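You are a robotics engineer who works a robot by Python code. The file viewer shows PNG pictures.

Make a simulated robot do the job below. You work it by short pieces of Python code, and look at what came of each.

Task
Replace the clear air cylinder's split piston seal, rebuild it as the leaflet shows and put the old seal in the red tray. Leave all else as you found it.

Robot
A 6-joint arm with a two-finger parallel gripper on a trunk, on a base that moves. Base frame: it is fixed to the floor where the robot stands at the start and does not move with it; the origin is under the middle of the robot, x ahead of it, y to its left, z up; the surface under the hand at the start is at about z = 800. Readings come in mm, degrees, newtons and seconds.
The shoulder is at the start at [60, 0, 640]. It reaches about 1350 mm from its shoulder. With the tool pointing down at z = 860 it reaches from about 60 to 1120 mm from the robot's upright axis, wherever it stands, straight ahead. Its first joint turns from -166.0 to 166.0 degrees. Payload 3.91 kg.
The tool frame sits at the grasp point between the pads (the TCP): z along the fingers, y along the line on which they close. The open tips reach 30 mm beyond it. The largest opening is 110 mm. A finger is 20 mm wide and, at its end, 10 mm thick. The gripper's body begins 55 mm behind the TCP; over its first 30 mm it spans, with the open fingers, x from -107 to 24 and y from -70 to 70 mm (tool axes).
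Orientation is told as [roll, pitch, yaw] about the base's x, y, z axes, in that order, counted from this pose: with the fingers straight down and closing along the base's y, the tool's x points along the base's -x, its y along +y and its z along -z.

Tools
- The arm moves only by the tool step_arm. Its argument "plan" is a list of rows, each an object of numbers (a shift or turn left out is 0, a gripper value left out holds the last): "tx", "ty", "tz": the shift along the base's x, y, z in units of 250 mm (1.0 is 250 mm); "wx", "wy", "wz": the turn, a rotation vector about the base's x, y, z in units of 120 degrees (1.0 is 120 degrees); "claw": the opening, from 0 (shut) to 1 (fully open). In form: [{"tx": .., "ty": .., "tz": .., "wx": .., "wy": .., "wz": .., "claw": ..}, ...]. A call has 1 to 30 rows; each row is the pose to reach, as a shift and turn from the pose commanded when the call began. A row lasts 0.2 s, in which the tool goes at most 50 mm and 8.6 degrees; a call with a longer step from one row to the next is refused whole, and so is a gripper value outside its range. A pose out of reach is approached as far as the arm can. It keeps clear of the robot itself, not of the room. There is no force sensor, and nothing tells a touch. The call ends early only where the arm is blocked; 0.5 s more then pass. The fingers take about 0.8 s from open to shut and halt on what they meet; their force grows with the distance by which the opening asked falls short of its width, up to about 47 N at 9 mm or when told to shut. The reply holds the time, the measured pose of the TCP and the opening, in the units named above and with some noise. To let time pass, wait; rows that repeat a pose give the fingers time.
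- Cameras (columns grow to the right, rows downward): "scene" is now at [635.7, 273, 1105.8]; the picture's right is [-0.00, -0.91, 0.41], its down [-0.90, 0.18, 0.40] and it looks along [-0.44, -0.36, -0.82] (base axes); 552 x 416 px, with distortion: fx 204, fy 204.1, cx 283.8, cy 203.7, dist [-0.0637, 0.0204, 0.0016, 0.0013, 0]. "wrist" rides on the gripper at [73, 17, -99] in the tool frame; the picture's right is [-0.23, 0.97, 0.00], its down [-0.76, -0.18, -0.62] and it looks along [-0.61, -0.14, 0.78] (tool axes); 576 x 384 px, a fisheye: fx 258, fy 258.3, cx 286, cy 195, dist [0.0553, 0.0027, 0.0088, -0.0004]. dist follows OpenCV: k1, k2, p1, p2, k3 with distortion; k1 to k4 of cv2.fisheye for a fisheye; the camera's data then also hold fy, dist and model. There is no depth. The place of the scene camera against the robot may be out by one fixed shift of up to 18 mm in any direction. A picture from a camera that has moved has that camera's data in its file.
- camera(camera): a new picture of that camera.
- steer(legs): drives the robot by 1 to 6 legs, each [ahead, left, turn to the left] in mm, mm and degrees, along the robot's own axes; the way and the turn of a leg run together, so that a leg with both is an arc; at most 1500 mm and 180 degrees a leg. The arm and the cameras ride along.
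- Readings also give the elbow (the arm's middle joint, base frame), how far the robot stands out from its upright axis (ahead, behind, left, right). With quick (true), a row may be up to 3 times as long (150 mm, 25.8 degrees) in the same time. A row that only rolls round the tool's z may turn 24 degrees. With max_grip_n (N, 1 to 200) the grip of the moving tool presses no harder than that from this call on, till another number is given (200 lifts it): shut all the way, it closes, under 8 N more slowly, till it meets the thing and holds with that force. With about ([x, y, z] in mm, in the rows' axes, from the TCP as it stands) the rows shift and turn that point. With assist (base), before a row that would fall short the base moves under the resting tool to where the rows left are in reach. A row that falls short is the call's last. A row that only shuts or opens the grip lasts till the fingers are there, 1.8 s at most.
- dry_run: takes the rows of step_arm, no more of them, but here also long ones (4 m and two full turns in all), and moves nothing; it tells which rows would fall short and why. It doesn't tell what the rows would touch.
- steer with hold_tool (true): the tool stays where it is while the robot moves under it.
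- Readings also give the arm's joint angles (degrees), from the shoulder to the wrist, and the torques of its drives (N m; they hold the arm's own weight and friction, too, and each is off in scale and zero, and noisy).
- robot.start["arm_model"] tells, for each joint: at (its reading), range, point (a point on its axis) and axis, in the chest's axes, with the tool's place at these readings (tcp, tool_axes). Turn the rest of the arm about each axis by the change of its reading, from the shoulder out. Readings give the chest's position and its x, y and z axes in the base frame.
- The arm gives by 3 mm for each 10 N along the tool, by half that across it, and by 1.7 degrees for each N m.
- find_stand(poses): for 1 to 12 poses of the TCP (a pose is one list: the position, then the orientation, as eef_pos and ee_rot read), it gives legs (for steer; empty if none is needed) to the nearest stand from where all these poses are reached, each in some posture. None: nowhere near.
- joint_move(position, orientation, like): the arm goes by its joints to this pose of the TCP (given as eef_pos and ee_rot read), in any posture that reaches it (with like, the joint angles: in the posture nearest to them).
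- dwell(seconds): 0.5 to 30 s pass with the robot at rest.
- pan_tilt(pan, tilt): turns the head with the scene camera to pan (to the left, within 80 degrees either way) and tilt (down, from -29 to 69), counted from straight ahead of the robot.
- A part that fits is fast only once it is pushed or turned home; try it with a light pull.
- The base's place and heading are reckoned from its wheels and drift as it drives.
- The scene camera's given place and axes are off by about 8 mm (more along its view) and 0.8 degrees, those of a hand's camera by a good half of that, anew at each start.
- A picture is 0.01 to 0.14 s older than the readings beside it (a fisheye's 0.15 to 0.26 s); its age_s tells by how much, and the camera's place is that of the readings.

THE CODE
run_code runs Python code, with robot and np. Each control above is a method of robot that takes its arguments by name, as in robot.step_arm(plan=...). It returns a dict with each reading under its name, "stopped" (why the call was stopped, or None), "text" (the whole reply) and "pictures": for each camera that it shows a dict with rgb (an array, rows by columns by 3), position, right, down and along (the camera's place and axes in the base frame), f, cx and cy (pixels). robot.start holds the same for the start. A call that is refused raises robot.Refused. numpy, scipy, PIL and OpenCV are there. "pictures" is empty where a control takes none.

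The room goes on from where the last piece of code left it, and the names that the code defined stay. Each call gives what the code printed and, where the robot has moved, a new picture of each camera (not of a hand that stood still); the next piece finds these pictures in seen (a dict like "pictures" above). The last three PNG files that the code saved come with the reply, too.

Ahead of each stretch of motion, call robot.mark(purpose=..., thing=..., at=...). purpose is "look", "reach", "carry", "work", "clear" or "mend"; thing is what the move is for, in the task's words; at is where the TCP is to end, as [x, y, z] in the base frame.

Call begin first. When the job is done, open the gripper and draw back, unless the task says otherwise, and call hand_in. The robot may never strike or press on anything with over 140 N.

Request:
begin()

```text
The code runs in /workdir/runs/start0.
clock: 0.0
eef_pos: [580.7, 320.7, 1083.4]
ee_rot: [-0.1, -0.1, -0.1]
opening: 109.9
joint angles: [-31.7, 1.4, 0.0, 87.2, -0.1, 91.1, 31.7]
joint torques: [-0.87, -33.82, 1.11, -27.66, -0.06, -0.26, 0.02]
elbow: [110.6, 32.4, 1235.0]
robot x, y, heading: [-0.5, -3.1, -0.3]
stands out: [693.0, 305.0, 391.0, 305.0]
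chest position: [62.0, 0.5, 640.5]
chest axes: [[1.0, 0.0, -0.0028], [0.0, 1.0, -0.0012], [0.0028, 0.0012, 1.0]]
head pan, tilt: [-23.9, 26.1]
at 0 s; pictures: scene, wrist
```

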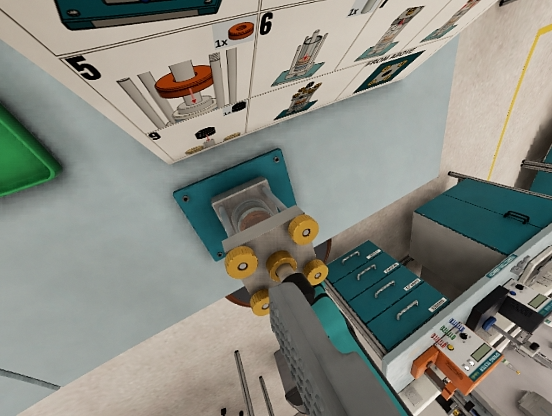

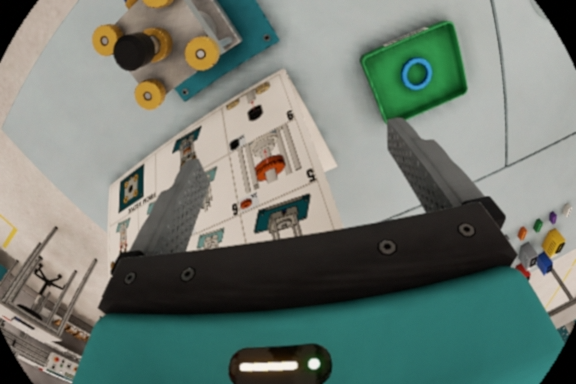

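```python
import cv2, json
from PIL import Image
s=robot.start
for k,v in s.items():
    if k!='pictures': print(k, v)
for n,p in s['pictures'].items():
    print(n,{k:(v if k!='rgb' else v.shape) for k,v in p.items()})
def save(img,name,scale=2,crop=None):
    if crop is not None:
        x0,y0,x1,y1=crop; img=img[y0:y1,x0:x1]
    im=cv2.resize(img,None,fx=scale,fy=scale,interpolation=cv2.INTER_CUBIC)
    Image.fromarray(im).save(name)
save(s['pictures']['scene']['rgb'],'a.png',2.5)
save(s['pictures']['wrist']['rgb'],'b.png',2.5)
print([m for m in dir(robot) if not m.startswith('_')])
```

```text
stopped None
text clock: 0.0
eef_pos: [580.7, 320.7, 1083.4]
ee_rot: [-0.1, -0.1, -0.1]
opening: 109.9
joint angles: [-31.7, 1.4, 0.0, 87.2, -0.1, 91.1, 31.7]
joint torques: [-0.87, -33.82, 1.11, -27.66, -0.06, -0.26, 0.02]
elbow: [110.6, 32.4, 1235.0]
robot x, y, heading: [-0.5, -3.1, -0.3]
stands out: [693.0, 305.0, 391.0, 305.0]
chest position: [62.0, 0.5, 640.5]
chest axes: [[1.0, 0.0, -0.0028], [0.0, 1.0, -0.0012], [0.0028, 0.0012, 1.0]]
head pan, tilt: [-23.9, 26.1]
clock 0.0
eef_pos [580.7, 320.7, 1083.4]
ee_rot [-0.1, -0.1, -0.1]
opening 109.9
joint angles [-31.7, 1.4, 0.0, 87.2, -0.1, 91.1, 31.7]
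joint torques [-0.87, -33.82, 1.11, -27.66, -0.06, -0.26, 0.02]
elbow [110.6, 32.4, 1235.0]
robot x, y, heading [-0.5, -3.1, -0.3]
stands out [693.0, 305.0, 391.0, 305.0]
chest position [62.0, 0.5, 640.5]
chest axes [[1.0, 0.0, -0.0028], [0.0, 1.0, -0.0012], [0.0028, 0.0012, 1.0]]
head pan, tilt [-23.9, 26.1]
arm_model {'at': [-31.72, 1.44, 0.0, 87.21, -0.13, 91.12, 31.69], 'range': [[-164.0, 164.0], [-84.0, 118.0], [0.0, 0.0], [2.0, 147.0], [-164.0, 164.0], [-115.0, 115.0], [-172.0, 172.0]], 'point': [[-1.4, -0.6, -149.3], [-1.8, -0.7, 0.7], [1.5, 1.4, 178.5], [48.5, 30.7, 592.3], [196.4, 122.1, 643.2], [512.8, 317.7, 653.1], [513.3, 317.8, 583.1]], 'axis': [[0.0028, 0.0012, -1.0], [-0.5257, 0.8506, -0.0005], [0.0, 0.0, 0.0], [-0.5257, 0.8506, -0.0005], [0.8503, 0.5256, 0.0265], [-0.5257, 0.8507, -0.0028], [0.0074, 0.0013, -1.0]], 'slides': [False, False, False, False, False, False, False], 'tcp': [514.3, 318.0, 448.1], 'tool_axes': [[-1.0, -0.0004, -0.0074], [-0.0004, 1.0, 0.0013], [0.0074, 0.0013, -1.0]]}
scene {'position': array([ 635.7,  273. , 1105.8]), 'right': array([-3.000e-04, -9.141e-01,  4.054e-01]), 'down': array([-0.8987,  0.178 ,  0.4008]), 'along': array([-0.4385, -0.3643, -0.8216]), 'f': 204.0, 'cx': 283.8, 'cy': 203.7, 'fy': 204.1, 'dist': array([-0.0637,  0.0204,  0.0016,  0.0013,  0.    ]), 'model': 'radial', 'age_s': 0.02, 'rgb': (416, 552, 3)}
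wrist {'position': array([ 505.1,  337.9, 1181.6]), 'right': array([2.275e-01, 9.737e-01, 2.000e-04]), 'down': array([ 0.7603, -0.1777,  0.6247]), 'along': array([ 0.6084, -0.1419, -0.7809]), 'f': 258.0, 'cx': 286.0, 'cy': 195.0, 'fy': 258.3, 'dist': array([ 0.0553,  0.0027,  0.0088, -0.0004]), 'model': 'fisheye', 'age_s': 0.17, 'rgb': (384, 576, 3)}
['Refused', 'start']
at 0 s; pictures: a.png, b.png
```

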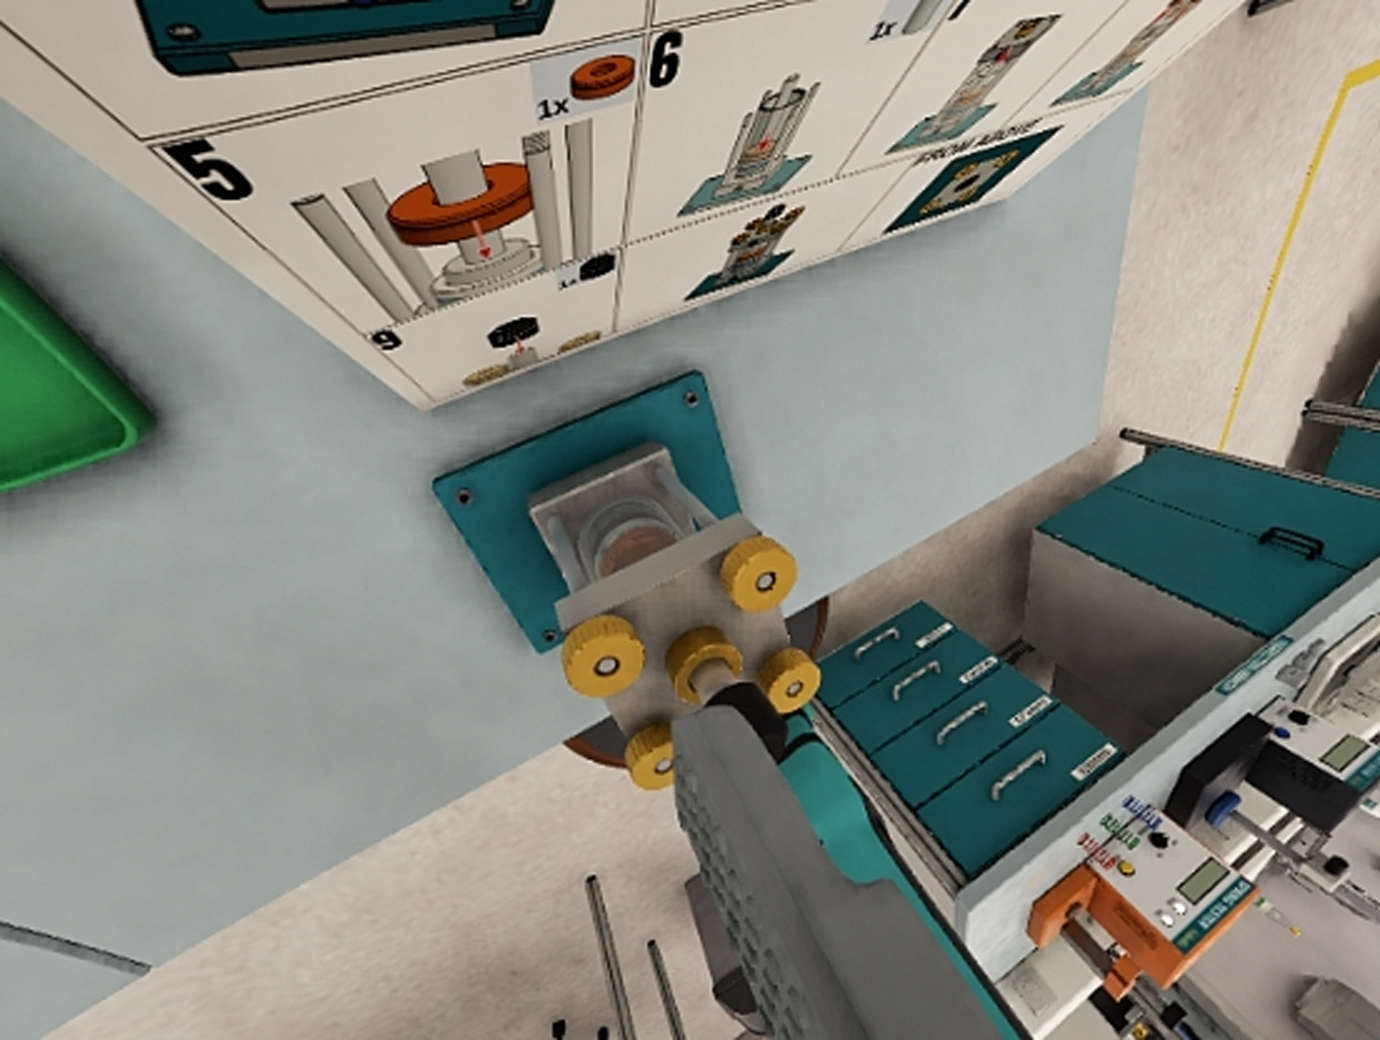

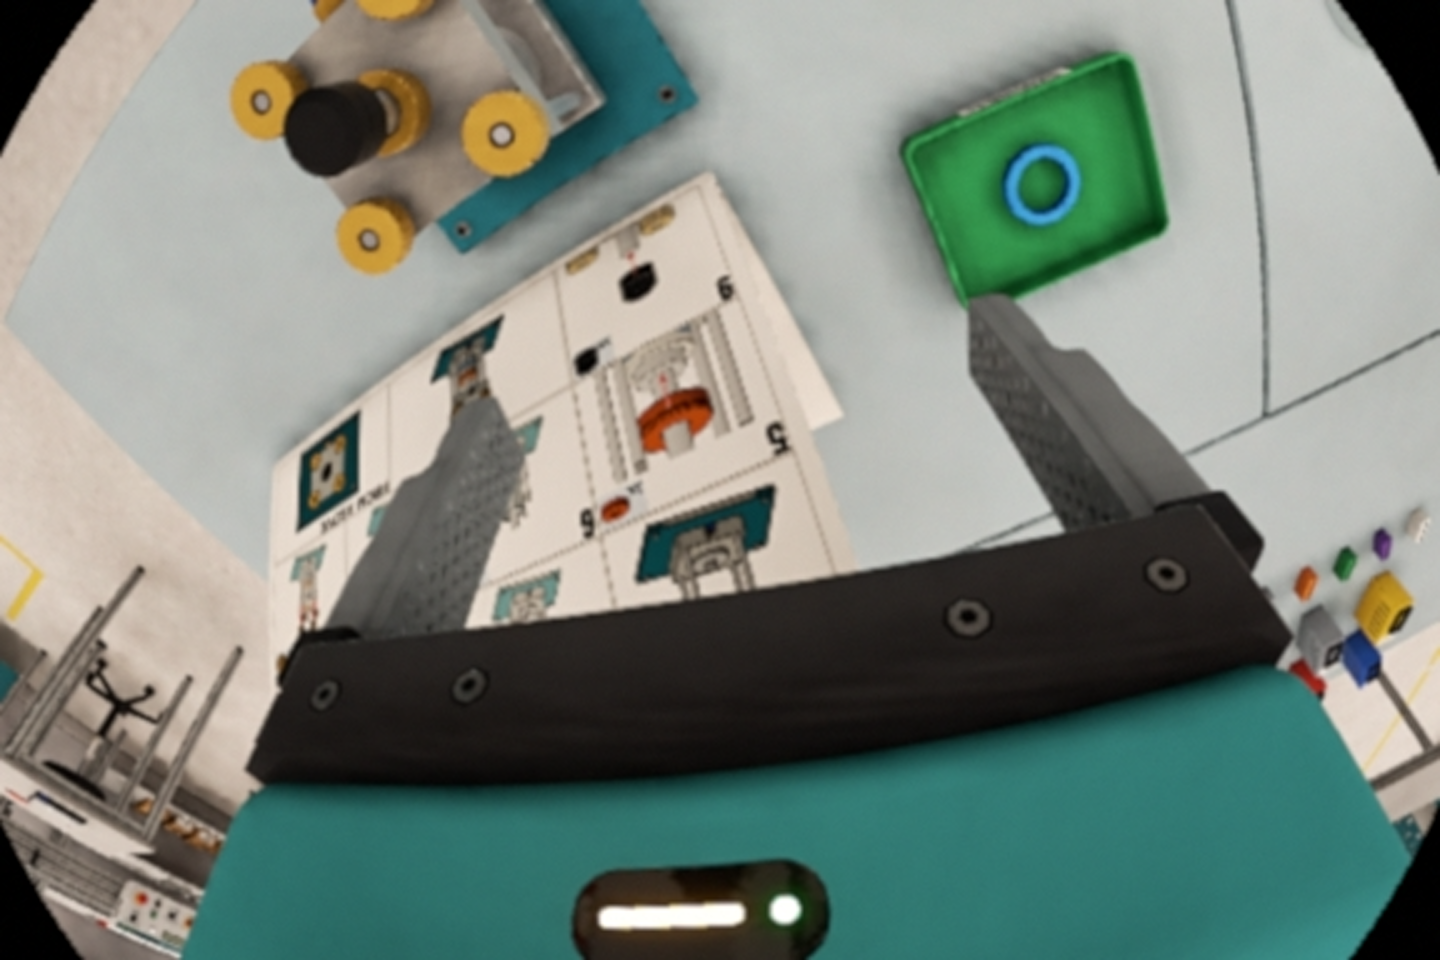

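```python
from scipy.spatial.transform import Rotation as Rot
from scipy.optimize import least_squares
np.set_printoptions(precision=2,suppress=True,linewidth=160)
def KD(p):
    return np.array([[p['f'],0,p['cx']],[0,p.get('fy',p['f']),p['cy']],[0,0,1.]]),np.array(p['dist'],float)
def RC(p):
    R=np.array([p['right'],p['down'],p['along']],float).T
    u,_,vt=np.linalg.svd(R); return u@vt
def proj(p,X):
    X=np.atleast_2d(np.array(X,float)); Xc=(X-p['position'])@RC(p); K,D=KD(p)
    if p['model']=='fisheye':
        r=np.hypot(Xc[:,0],Xc[:,1]); th=np.arctan2(r,Xc[:,2])
        td=th*(1+D[0]*th**2+D[1]*th**4+D[2]*th**6+D[3]*th**8)
        r=np.maximum(r,1e-9)
        return np.stack([K[0,0]*td*Xc[:,0]/r+K[0,2],K[1,1]*td*Xc[:,1]/r+K[1,2]],1)
    x=Xc[:,0]/Xc[:,2];y=Xc[:,1]/Xc[:,2];r2=x*x+y*y
    k=1+D[0]*r2+D[1]*r2**2+D[4]*r2**3
    xd=x*k+2*D[2]*x*y+D[3]*(r2+2*x*x); yd=y*k+D[2]*(r2+2*y*y)+2*D[3]*x*y
    return np.stack([K[0,0]*xd+K[0,2],K[1,1]*yd+K[1,2]],1)
def rayc(p,uv):
    uv=np.atleast_2d(np.array(uv,float));K,D=KD(p)
    if p['model']=='fisheye':
        x=(uv[:,0]-K[0,2])/K[0,0];y=(uv[:,1]-K[1,2])/K[1,1];td=np.maximum(np.hypot(x,y),1e-9);th=td.copy()
        for i in range(30):
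            th=td/(1+D[0]*th**2+D[1]*th**4+D[2]*th**6+D[3]*th**8)
        return np.stack([np.sin(th)*x/td,np.sin(th)*y/td,np.cos(th)],1)
    n=cv2.undistortPointsIter(uv.reshape(-1,1,2),K,D,None,None,(3,100,1e-9)).reshape(-1,2)
    d=np.c_[n,np.ones(len(n))];return d/np.linalg.norm(d,axis=1,keepdims=True)
def ray(p,uv): return rayc(p,uv)@RC(p).T
def onz(p,uv,z):
    d=ray(p,uv);t=(z-p['position'][2])/d[:,2];return (p['position']+d*t[:,None]).squeeze()
def tri(obs):
    A=np.zeros((3,3));b=np.zeros(3)
    for p,uv in obs:
        d=ray(p,uv)[0];M=np.eye(3)-np.outer(d,d);A+=M;b+=M@p['position']
    X=np.linalg.solve(A,b)
    return X,[np.round(proj(p,X)[0]-uv,1) for p,uv in obs]
S0=s['pictures']['scene'];W0=s['pictures']['wrist']
pairs={'nutA':((607,664),(502,134)),'nutB':((766,580),(369,239)),'nutC':((795,687),(261,102)),'screw1':((463,497),(667,94)),'screw2':((691,399),(462,230)),'leaf':((424,410),(710,172)),'pl1':((433,484),(698,98)),'tray':((155,420),(903,152))}
for k,(a,b) in pairs.items():
    print(k,tri([(S0,np.array(a)/2.5-.3),(W0,np.array(b)/2.5-.3)]))
print(onz(W0,np.array([1042,184])/2.5,805))
r=robot.camera(camera='scene');print(r['text']);print({k:v for k,v in r['pictures']['scene'].items() if k!='rgb'})
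```

```text
nutA (array([513.46, 258.1 , 967.85]), [array([-8.3, -0.6]), array([-8.5,  1.5])])
nutB (array([532.46, 197.63, 969.56]), [array([-7.2, -0.6]), array([-6.5,  3. ])])
nutC (array([471.24, 178.69, 968.21]), [array([-5.7, -0.7]), array([-6.4,  3.1])])
screw1 (array([523.86, 301.32, 821.93]), [array([-4.9, -0.8]), array([-4.8, -0.4])])
screw2 (array([564.14, 168.54, 827.17]), [array([-4.2, -0.5]), array([-4.1,  1.1])])
leaf (array([571.56, 312.05, 811.85]), [array([-6. , -1.3]), array([-5. , -0.7])])
pl1 (array([530.34, 315.81, 811.9 ]), [array([-5.2, -0.9]), array([-4.8, -0.6])])
tray (array([580.22, 421.3 , 810.12]), [array([-8.8, -1.8]), array([-4.4, -1.9])])
[615.76 514.27 805.  ]
taken
{'position': array([ 635.7,  273. , 1105.8]), 'right': array([-0.  , -0.91,  0.41]), 'down': array([-0.9 ,  0.18,  0.4 ]), 'along': array([-0.44, -0.36, -0.82]), 'f': 204.0, 'cx': 283.8, 'cy': 203.7, 'fy': 204.1, 'dist': array([-0.06,  0.02,  0.  ,  0.  ,  0.  ]), 'model': 'radial', 'age_s': 0.02}
at 0 s; pictures: none, as the robot has not moved
```

```python
print(onz(S0,np.array([[1100,440],[150,968],[0,925],[1148,90]])/2.5,800))
print(onz(W0,np.array([[5,325],[1267,412],[1228,0],[1350,20],[272,465],[710,172],[843,413]])/2.5,800))
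robot.mark(purpose="look",thing="red tray and bench",at=[580.7,320.7,1083.4])
r=robot.pan_tilt(pan=35,tilt=15);print(r['text'])
def info(p): return {k:v for k,v in p.items() if k in('position','right','down','along','age_s')}
for n,p in r['pictures'].items(): print(n,info(p))
S1=r['pictures'].get('scene') or robot.camera(camera='scene')['pictures']['scene']
save(S1['rgb'],'a.png',2.5)
```

```text
[[ 464.81 -335.61  800.  ]
 [ 207.35  558.3   800.  ]
 [ 296.75  584.68  800.  ]
 [ 765.54 -238.78  800.  ]]
[[ 477.69 -305.99  800.  ]
 [ 829.47  747.53  800.  ]
 [ 510.02  650.89  800.  ]
 [ 518.68  757.43  800.  ]
 [ 693.42  -90.79  800.  ]
 [ 576.9   318.27  800.  ]
 [ 757.65  371.41  800.  ]]
clock: 1.7
eef_pos: [580.8, 320.7, 1083.0]
ee_rot: [-0.1, 0.0, -0.1]
opening: 109.9
joint angles: [-31.7, 1.5, 0.0, 87.2, -0.1, 91.2, 31.7]
joint torques: [0.23, -33.42, 1.4, -26.97, -0.07, -0.27, 0.08]
elbow: [110.6, 32.4, 1235.0]
robot x, y, heading: [-0.5, -3.1, -0.3]
stands out: [699.0, 305.0, 401.0, 305.0]
chest position: [62.0, 0.5, 640.5]
chest axes: [[1.0, 0.0, -0.0028], [0.0, 1.0, -0.0012], [0.0028, 0.0012, 1.0]]
head pan, tilt: [34.9, 14.9]
at 2 s; pictures: scene, wrist, a.png
```

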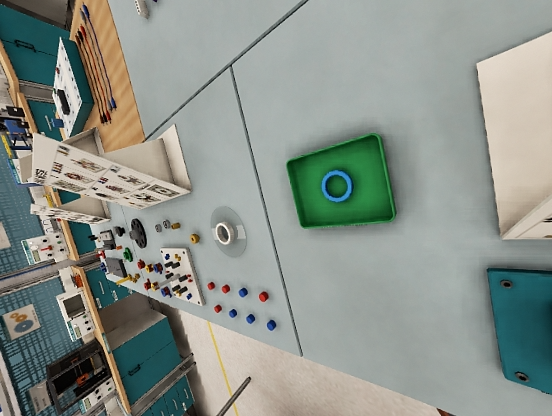

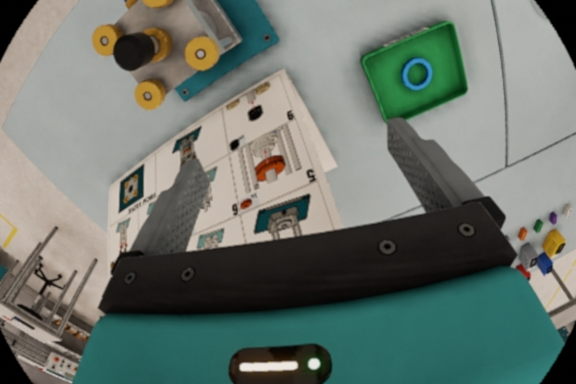

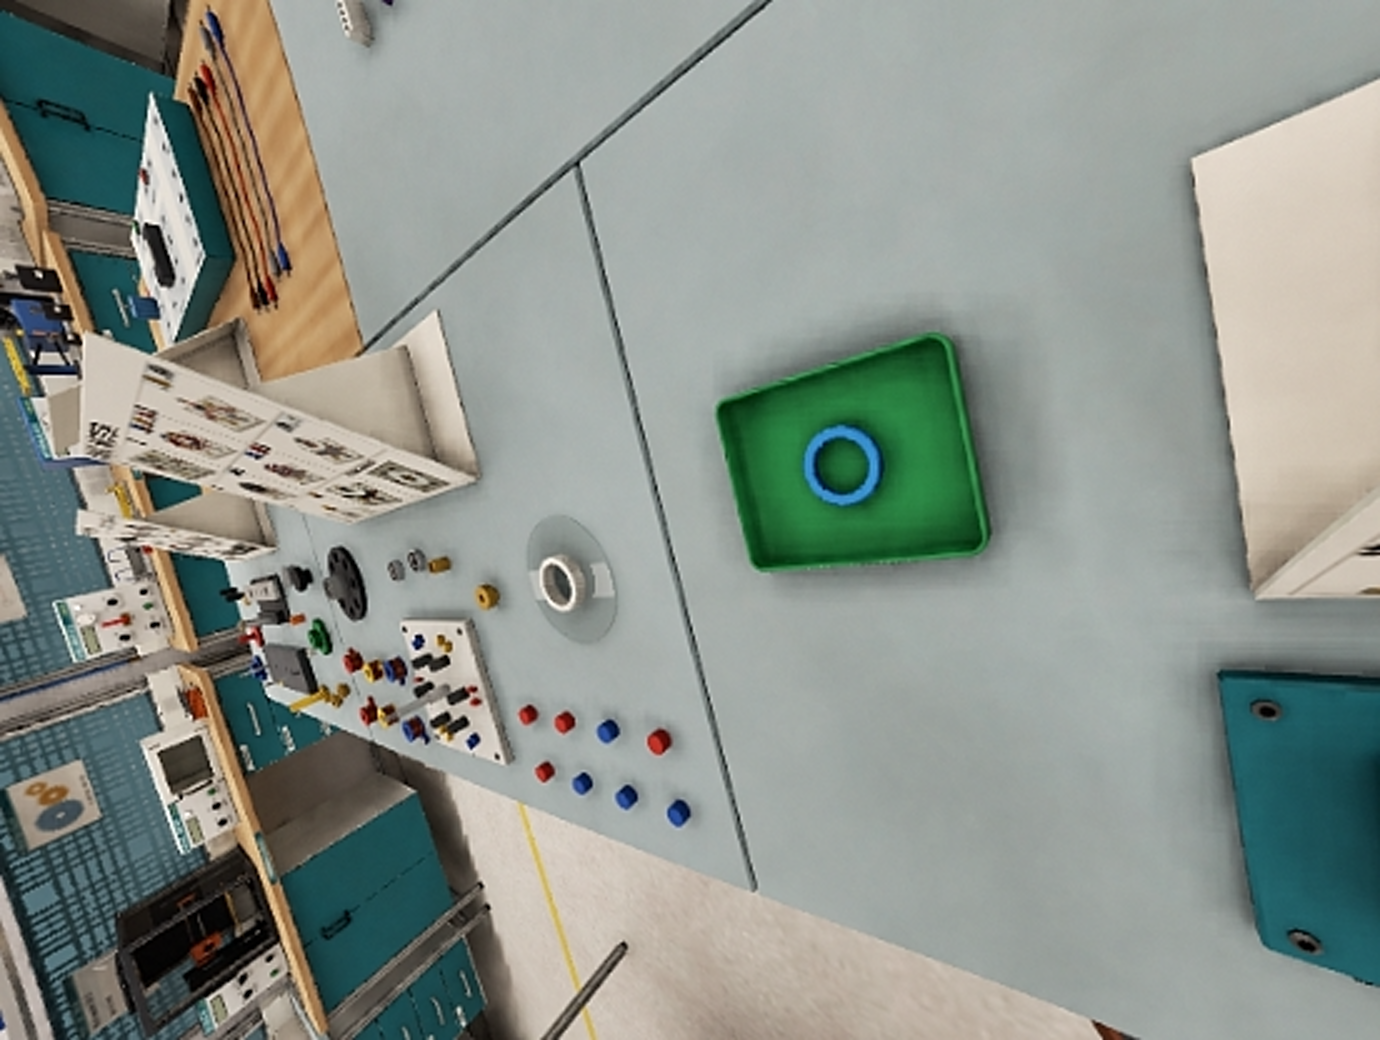

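```python
print(info(S1)); print(info(seen['scene'])); print(info(seen['wrist']))
print(onz(S1,np.array([[843,465],[1256,598],[1192,158],[1218,672],[755,888],[578,163]])/2.5,800))
```

```text
{'position': array([ 659.1,  389.8, 1113.4]), 'right': array([ 0.  , -0.82, -0.57]), 'down': array([-0.97, -0.15,  0.21]), 'along': array([-0.26,  0.55, -0.79]), 'age_s': 0.039}
{'position': array([ 659.1,  389.8, 1113.4]), 'right': array([ 0.  , -0.82, -0.57]), 'down': array([-0.97, -0.15,  0.21]), 'along': array([-0.26,  0.55, -0.79]), 'age_s': 0.039}
{'position': array([ 505.3,  338.1, 1181.3]), 'right': array([ 0.23,  0.97, -0.  ]), 'down': array([ 0.76, -0.18,  0.62]), 'along': array([ 0.61, -0.14, -0.78]), 'age_s': 0.19}
[[602.72 503.42 800.  ]
 [562.38 301.19 800.  ]
 [751.33 357.41 800.  ]
 [521.88 306.19 800.  ]
 [203.84 556.6  800.  ]
 [826.27 737.27 800.  ]]
at 2 s; pictures: none, as the robot has not moved
```

```python
from scipy.spatial.transform import Slerp
from scipy.interpolate import PchipInterpolator
R0=np.diag([-1.,1,-1])
def Rof(rpy): return Rot.from_euler('xyz',rpy,degrees=True).as_matrix()@R0
def rpyof(R): return Rot.from_matrix(R@R0).as_euler('xyz',degrees=True)
class St: pass
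C=St(); C.p=np.array([580.7,320.7,1083.3]); C.R=Rof([0,0,0]); C.claw=1.0; C.last=r; C.log=[]
def mkrows(poses):
    rows=[]
    for p,R,c in poses:
        d=(np.array(p)-C.p)/250; w=np.degrees(Rot.from_matrix(R@C.R.T).as_rotvec())/120
        row=dict(tx=d[0],ty=d[1],tz=d[2],wx=w[0],wy=w[1],wz=w[2])
        if c is not None: row['claw']=float(np.clip(c,0,1))
        rows.append({k:float(v) for k,v in row.items()})
    return rows
def brief(r):
    print('t',r['clock'],'pos',r['eef_pos'],'rot',r['ee_rot'],'open',r['opening'],'stopped',r['stopped'],'| cmd',C.p,rpyof(C.R),'\n   q',r['joint angles'],'tq',r['joint torques'])
def send(poses,quiet=False,**kw):
    for i in range(0,len(poses),30):
        ch=poses[i:i+30]
        r=robot.step_arm(plan=mkrows(ch),**kw); C.last=r
        C.p=np.array(ch[-1][0],float);C.R=ch[-1][1]
        if ch[-1][2] is not None: C.claw=ch[-1][2]
        C.log.append(r)
        if r['stopped']:
            print('STOPPED',r['text']); C.p=np.array(r['eef_pos'],float);C.R=Rof(r['ee_rot']); break
    if not quiet: brief(r)
    return r
def path(wps,v=42,w=7.5,ease=True):
    """wps: list of (pos, rpy or None, opening mm or None); smooth (monotone cubic) path through them"""
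    e0=rpyof(C.R)
    if hasattr(C,'yaw'): e0[2]+=360*round((C.yaw-e0[2])/360)
    Q=[np.r_[C.p,e0,C.claw*110]]; use=any(x[2] is not None for x in wps)
    for p,e,o in wps:
        Q.append(np.r_[p if p is not None else Q[-1][:3], e if e is not None else Q[-1][3:6], o if o is not None else Q[-1][6]])
    Q=np.array(Q,float)
    T=np.r_[0,np.cumsum([max(np.linalg.norm(b[:3]-a[:3])/v,np.linalg.norm(b[3:6]-a[3:6])/w,0.2) for a,b in zip(Q,Q[1:])])]
    f=PchipInterpolator(T,Q,axis=0); tt=np.linspace(0,T[-1],2000); q=f(tt); dq=np.diff(q,axis=0)
    sl=np.r_[0,np.cumsum(np.maximum(np.maximum(np.linalg.norm(dq[:,:3],axis=1)/v,np.linalg.norm(dq[:,3:6],axis=1)/w),1e-6))]
    L=sl[-1]
    if ease and L>1.5:
        n=int(np.ceil(L+1.0)); wt=np.ones(n); wt[0]=.6; wt[-1]=.4
    else:
        n=max(1,int(np.ceil(L))); wt=np.ones(n)
    ss=np.cumsum(wt)/wt.sum()*L
    qq=f(np.interp(ss,sl,tt)); qq[-1]=Q[-1]
    return [(x[:3],Rof(x[3:6]),x[6]/110 if use else None) for x in qq],Q[-1][5]
def go(wps,v=42,w=7.5,ease=True,**kw):
    ps,y=path(wps,v,w,ease); r=send(ps,**kw); C.yaw=y; return r
def dry(wps):
    ps=[(np.array(p,float),Rof(e),None) for p,e,o in wps]
    r=robot.dry_run(plan=mkrows(ps)); print(r['text'])
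PICS={'S0':S0,'W0':W0,'S1':S1}
def snap(tag,show=True,sc=2.5):
    out=[]
    for n,k in (('scene','S'),('wrist','W')):
        p=robot.camera(camera=n)['pictures'][n]; p['tcp']=np.array(C.last['eef_pos']);p['rot']=np.array(C.last['ee_rot']);p['head']=C.last.get('head pan, tilt');p['open']=C.last['opening']
        PICS[k+str(tag)]=p; out.append(p)
        if show: save(p['rgb'],k+'.png',sc)
    return out
wps=[((480,190,1125),(0,-14,7),None),((400,30,1000),(0,-35,16),None)]
dry(wps)
robot.mark(purpose="look",thing="leaflet",at=[400,30,1000])
r=go(wps)
print(r['text'])
S2,W2=snap(2);print(info(S2),info(W2))
```

```text
every row is in reach
t 4.3 pos [397.4, 29.4, 1001.0] rot [0.0, -35.2, 16.4] open 109.9 stopped None | cmd [ 400.   30. 1000.] [  0. -35.  16.] 
   q [1.1, -37.4, 0.0, 129.3, 12.1, 54.7, -21.4] tq [0.1, 15.26, 0.86, -27.95, 0.5, -1.34, 0.0]
clock: 4.3
eef_pos: [397.4, 29.4, 1001.0]
ee_rot: [0.0, -35.2, 16.4]
opening: 109.9
joint angles: [1.1, -37.4, 0.0, 129.3, 12.1, 54.7, -21.4]
joint torques: [0.1, 15.26, 0.86, -27.95, 0.5, -1.34, 0.0]
elbow: [-264.6, 5.0, 1140.2]
joints allow a turn about the tool's z of: [190.0, -150.0]
robot x, y, heading: [-0.5, -3.1, -0.3]
stands out: [454.0, 344.0, 305.0, 305.0]
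chest position: [60.6, 0.2, 639.4]
chest axes: [[1.0, 0.0001, 0.0], [-0.0001, 1.0, -0.0001], [0.0, 0.0001, 1.0]]
head pan, tilt: [34.9, 14.9]
{'position': array([ 423.6,  108.2, 1070.2]), 'right': array([ 0.55, -0.69, -0.47]), 'down': array([-0.83, -0.4 , -0.39]), 'along': array([ 0.08,  0.6 , -0.8 ]), 'age_s': 0.013} {'position': array([ 280.7,   14. , 1037.4]), 'right': array([-0.1 ,  0.99,  0.13]), 'down': array([ 0.3 , -0.1 ,  0.95]), 'along': array([ 0.95,  0.13, -0.29]), 'age_s': 0.163}
at 4 s; pictures: scene, wrist, S.png, W.png
```

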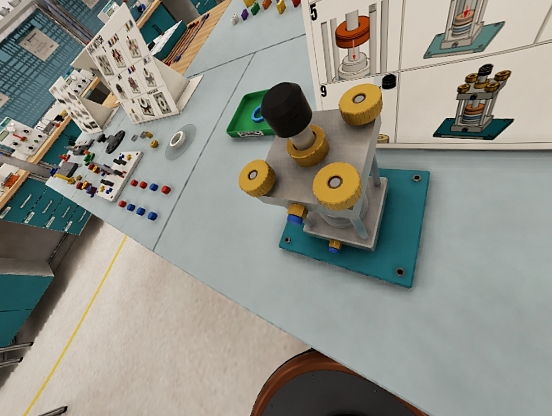

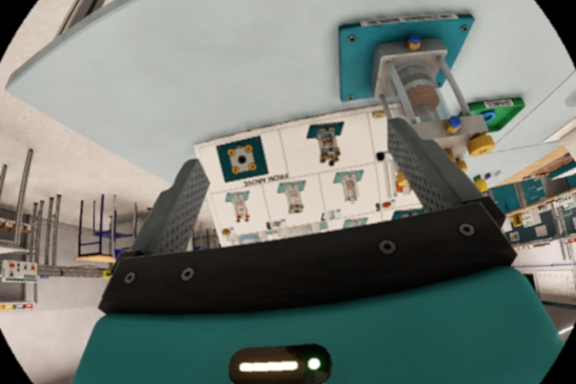

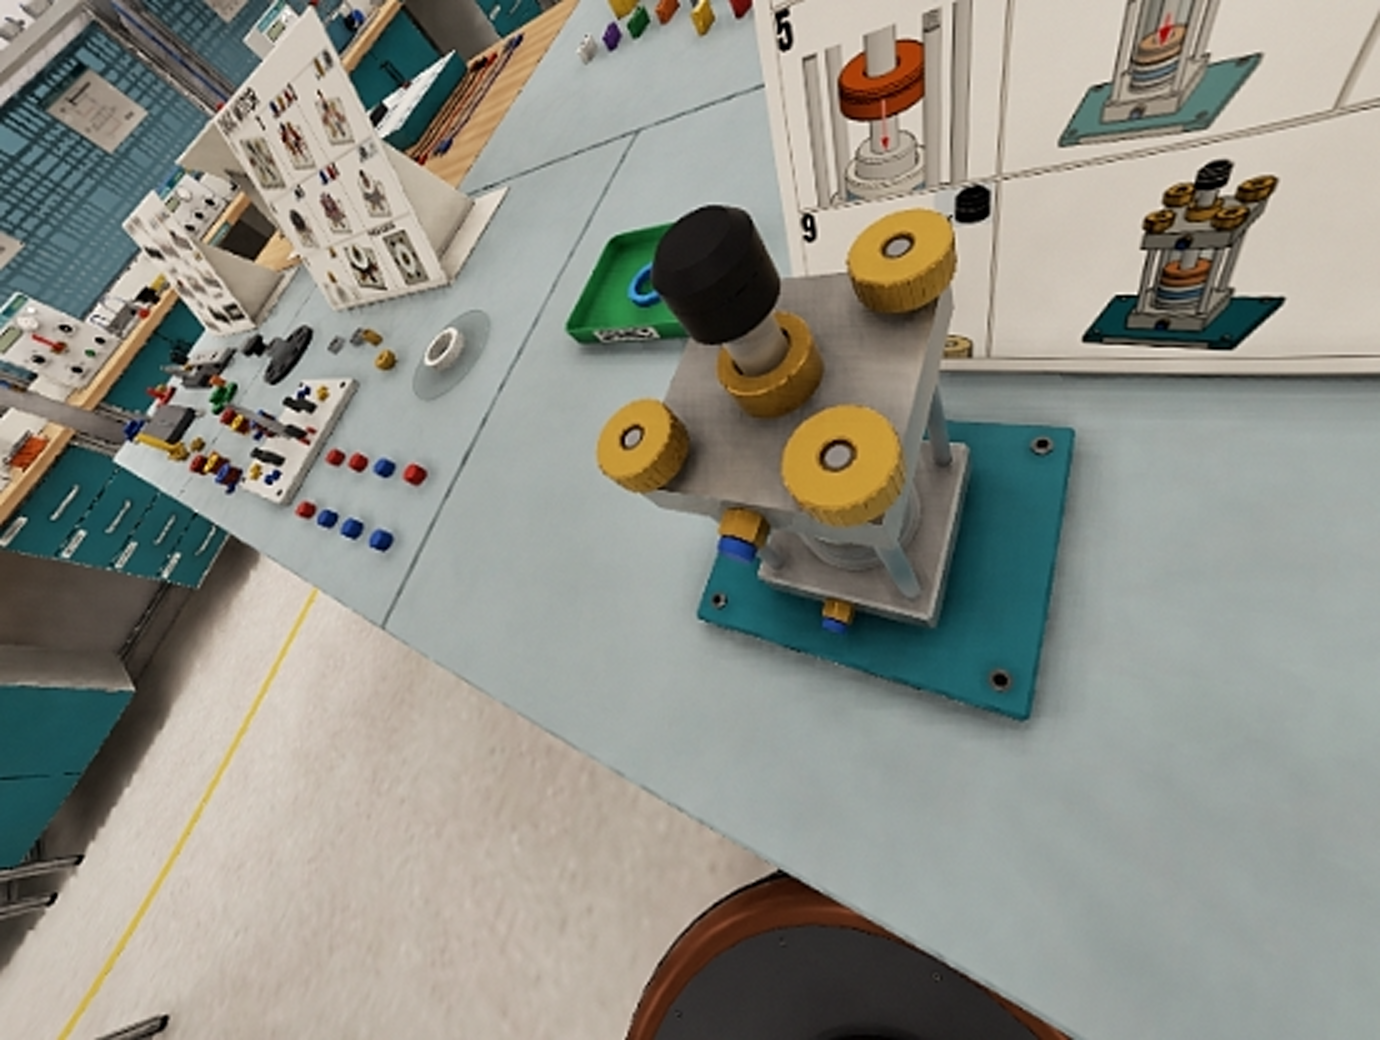

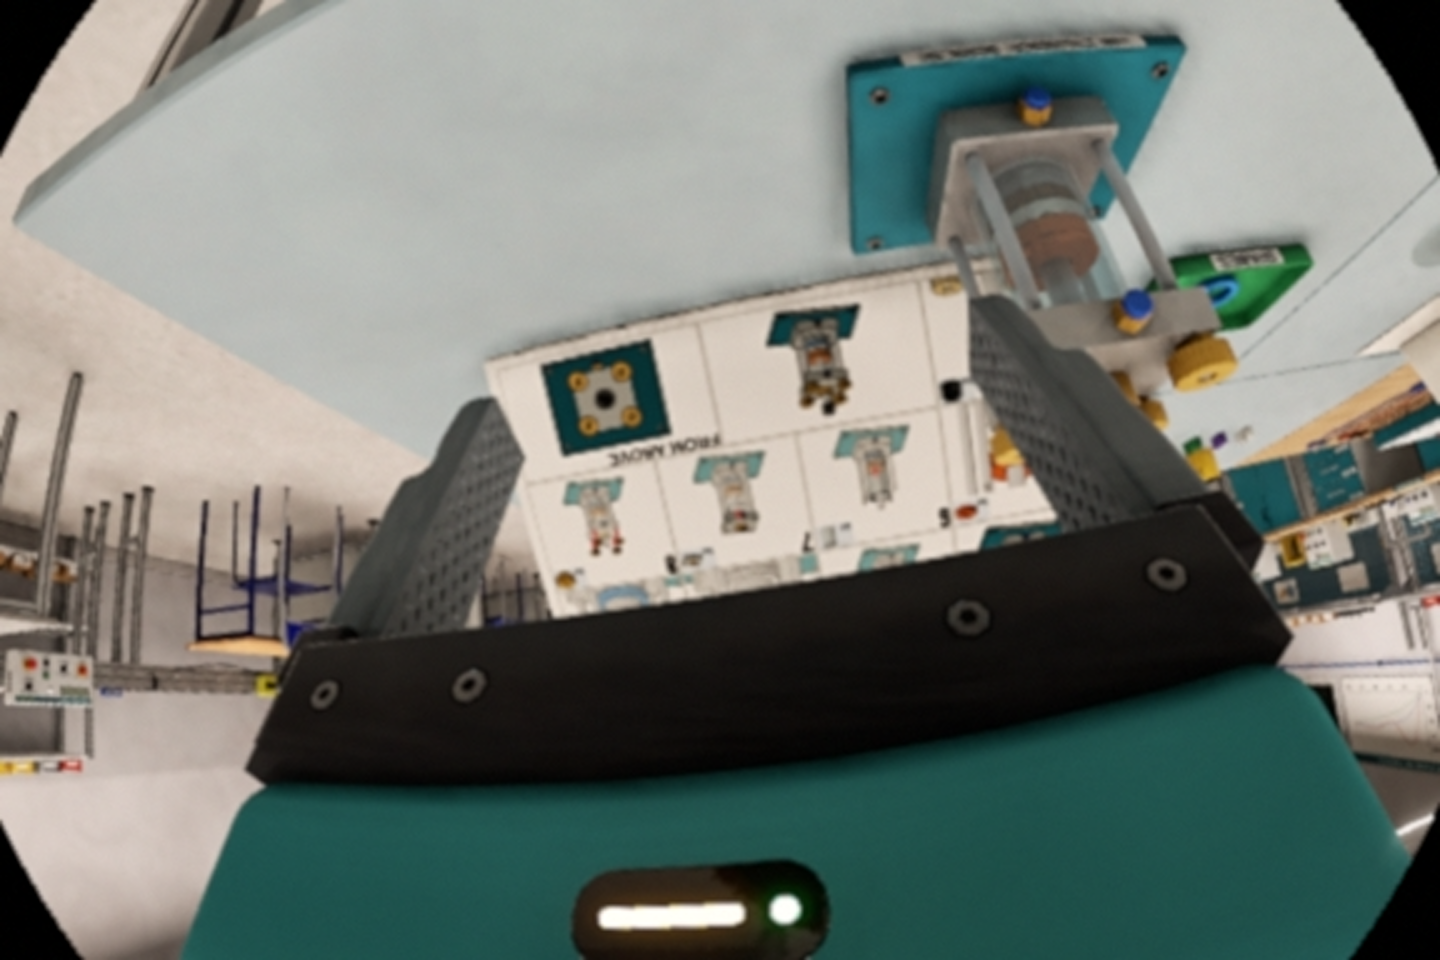

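```python
def head(pan,tilt):
    r=robot.pan_tilt(pan=pan,tilt=tilt); C.last=r; brief(r); print(r['stands out'],r['head pan, tilt']); return r
robot.mark(purpose="look",thing="leaflet",at=[400,30,1000])
head(3,-22)
S3,W3=snap(3,show=False);print(info(S3)); save(S3['rgb'],'S.png',3)
```

```text
t 5.7 pos [397.8, 29.6, 1000.7] rot [-0.1, -35.1, 16.4] open 109.9 stopped None | cmd [ 400.   30. 1000.] [  0. -35.  16.] 
   q [0.9, -37.4, 0.0, 129.2, 11.8, 54.7, -21.1] tq [-0.6, 13.77, 0.98, -28.36, 0.33, -1.27, -0.06]
[493.0, 343.0, 305.0, 305.0] [3.1, -21.9]
{'position': array([ 500.6,   64.3, 1111.5]), 'right': array([ 0.31, -0.95, -0.04]), 'down': array([-0.53, -0.13, -0.84]), 'along': array([ 0.79,  0.28, -0.54]), 'age_s': 0.015}
at 6 s; pictures: scene, wrist, S.png
```

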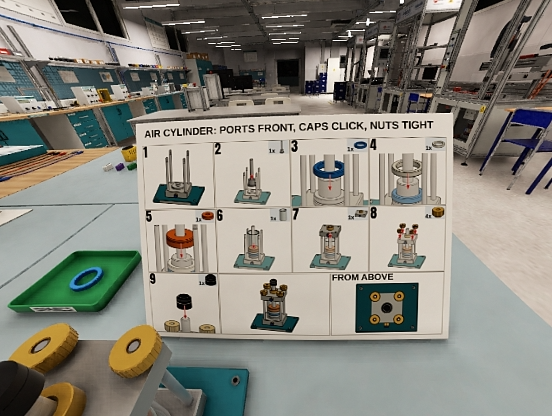

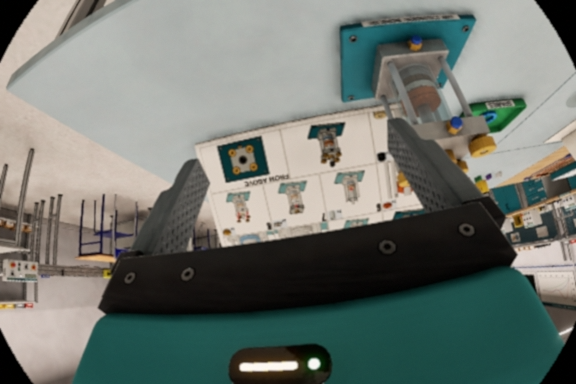

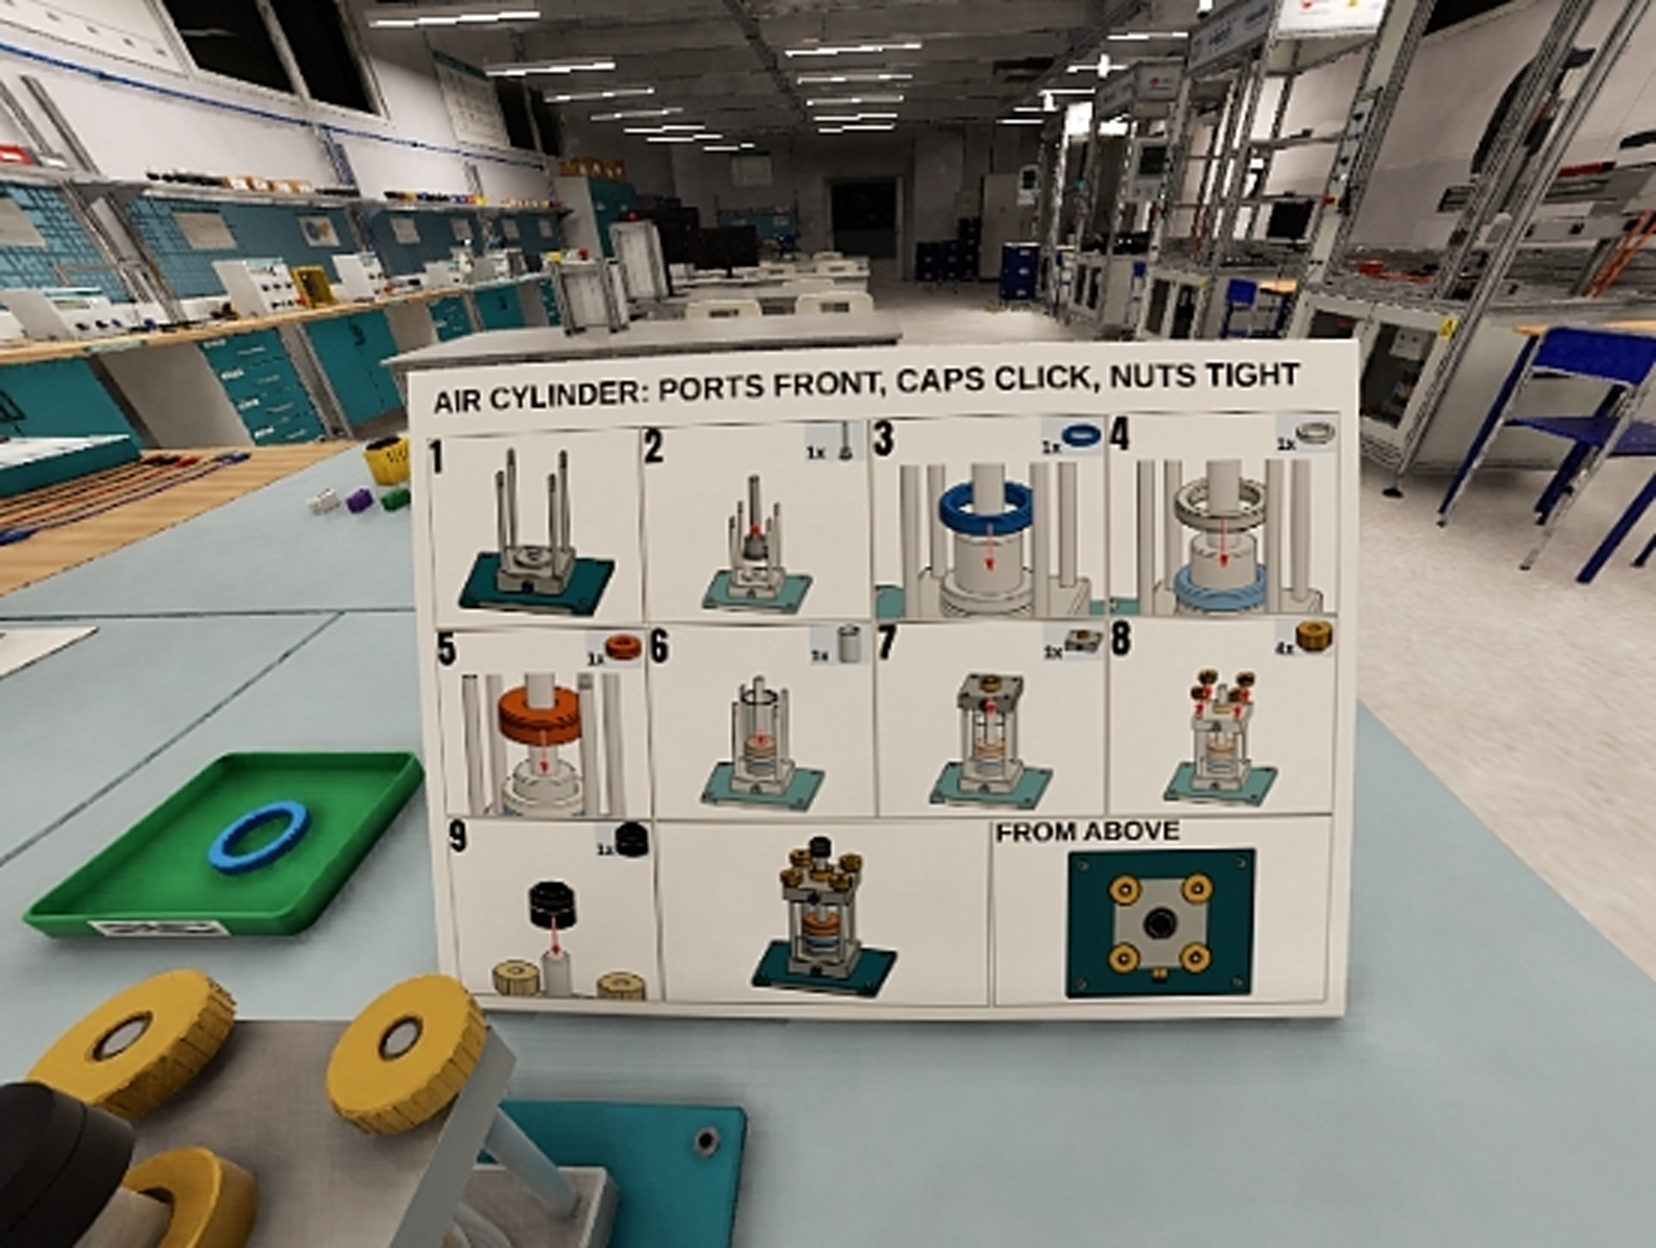

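```python
def avg(n,N=6):
    ps=[robot.camera(camera=n)['pictures'][n] for i in range(N)]
    p=dict(ps[0]); st=np.array([q['rgb'] for q in ps],float); p['rgb']=st.mean(0).round().astype(np.uint8)
    for k in('position','right','down','along'): p[k]=np.mean([q[k] for q in ps],0)
    p['sd']=st.std(0).mean(); return p
a=avg('scene');b=avg('wrist');print(a['sd'],b['sd'],robot.camera(camera='wrist')['text'],info(a),info(b))
save(a['rgb'],'a.png',5,(130,110,460,345))
save(b['rgb'][::-1,::-1],'b.png',8,(576-530,384-175,576-330,384))
save(S2['rgb'],'c.png',6,(220,60,440,300))
```

```text
0.6714664690730993 3.2608092238189705 taken {'position': array([ 500.6,   64.3, 1111.5]), 'right': array([ 0.31, -0.95, -0.04]), 'down': array([-0.53, -0.13, -0.84]), 'along': array([ 0.79,  0.28, -0.54]), 'age_s': 0.015} {'position': array([ 280.5,   12.7, 1038.5]), 'right': array([-0.09,  0.99,  0.13]), 'down': array([ 0.3 , -0.1 ,  0.95]), 'along': array([ 0.95,  0.13, -0.29]), 'age_s': 0.165}
at 6 s; pictures: a.png, b.png, c.png
```

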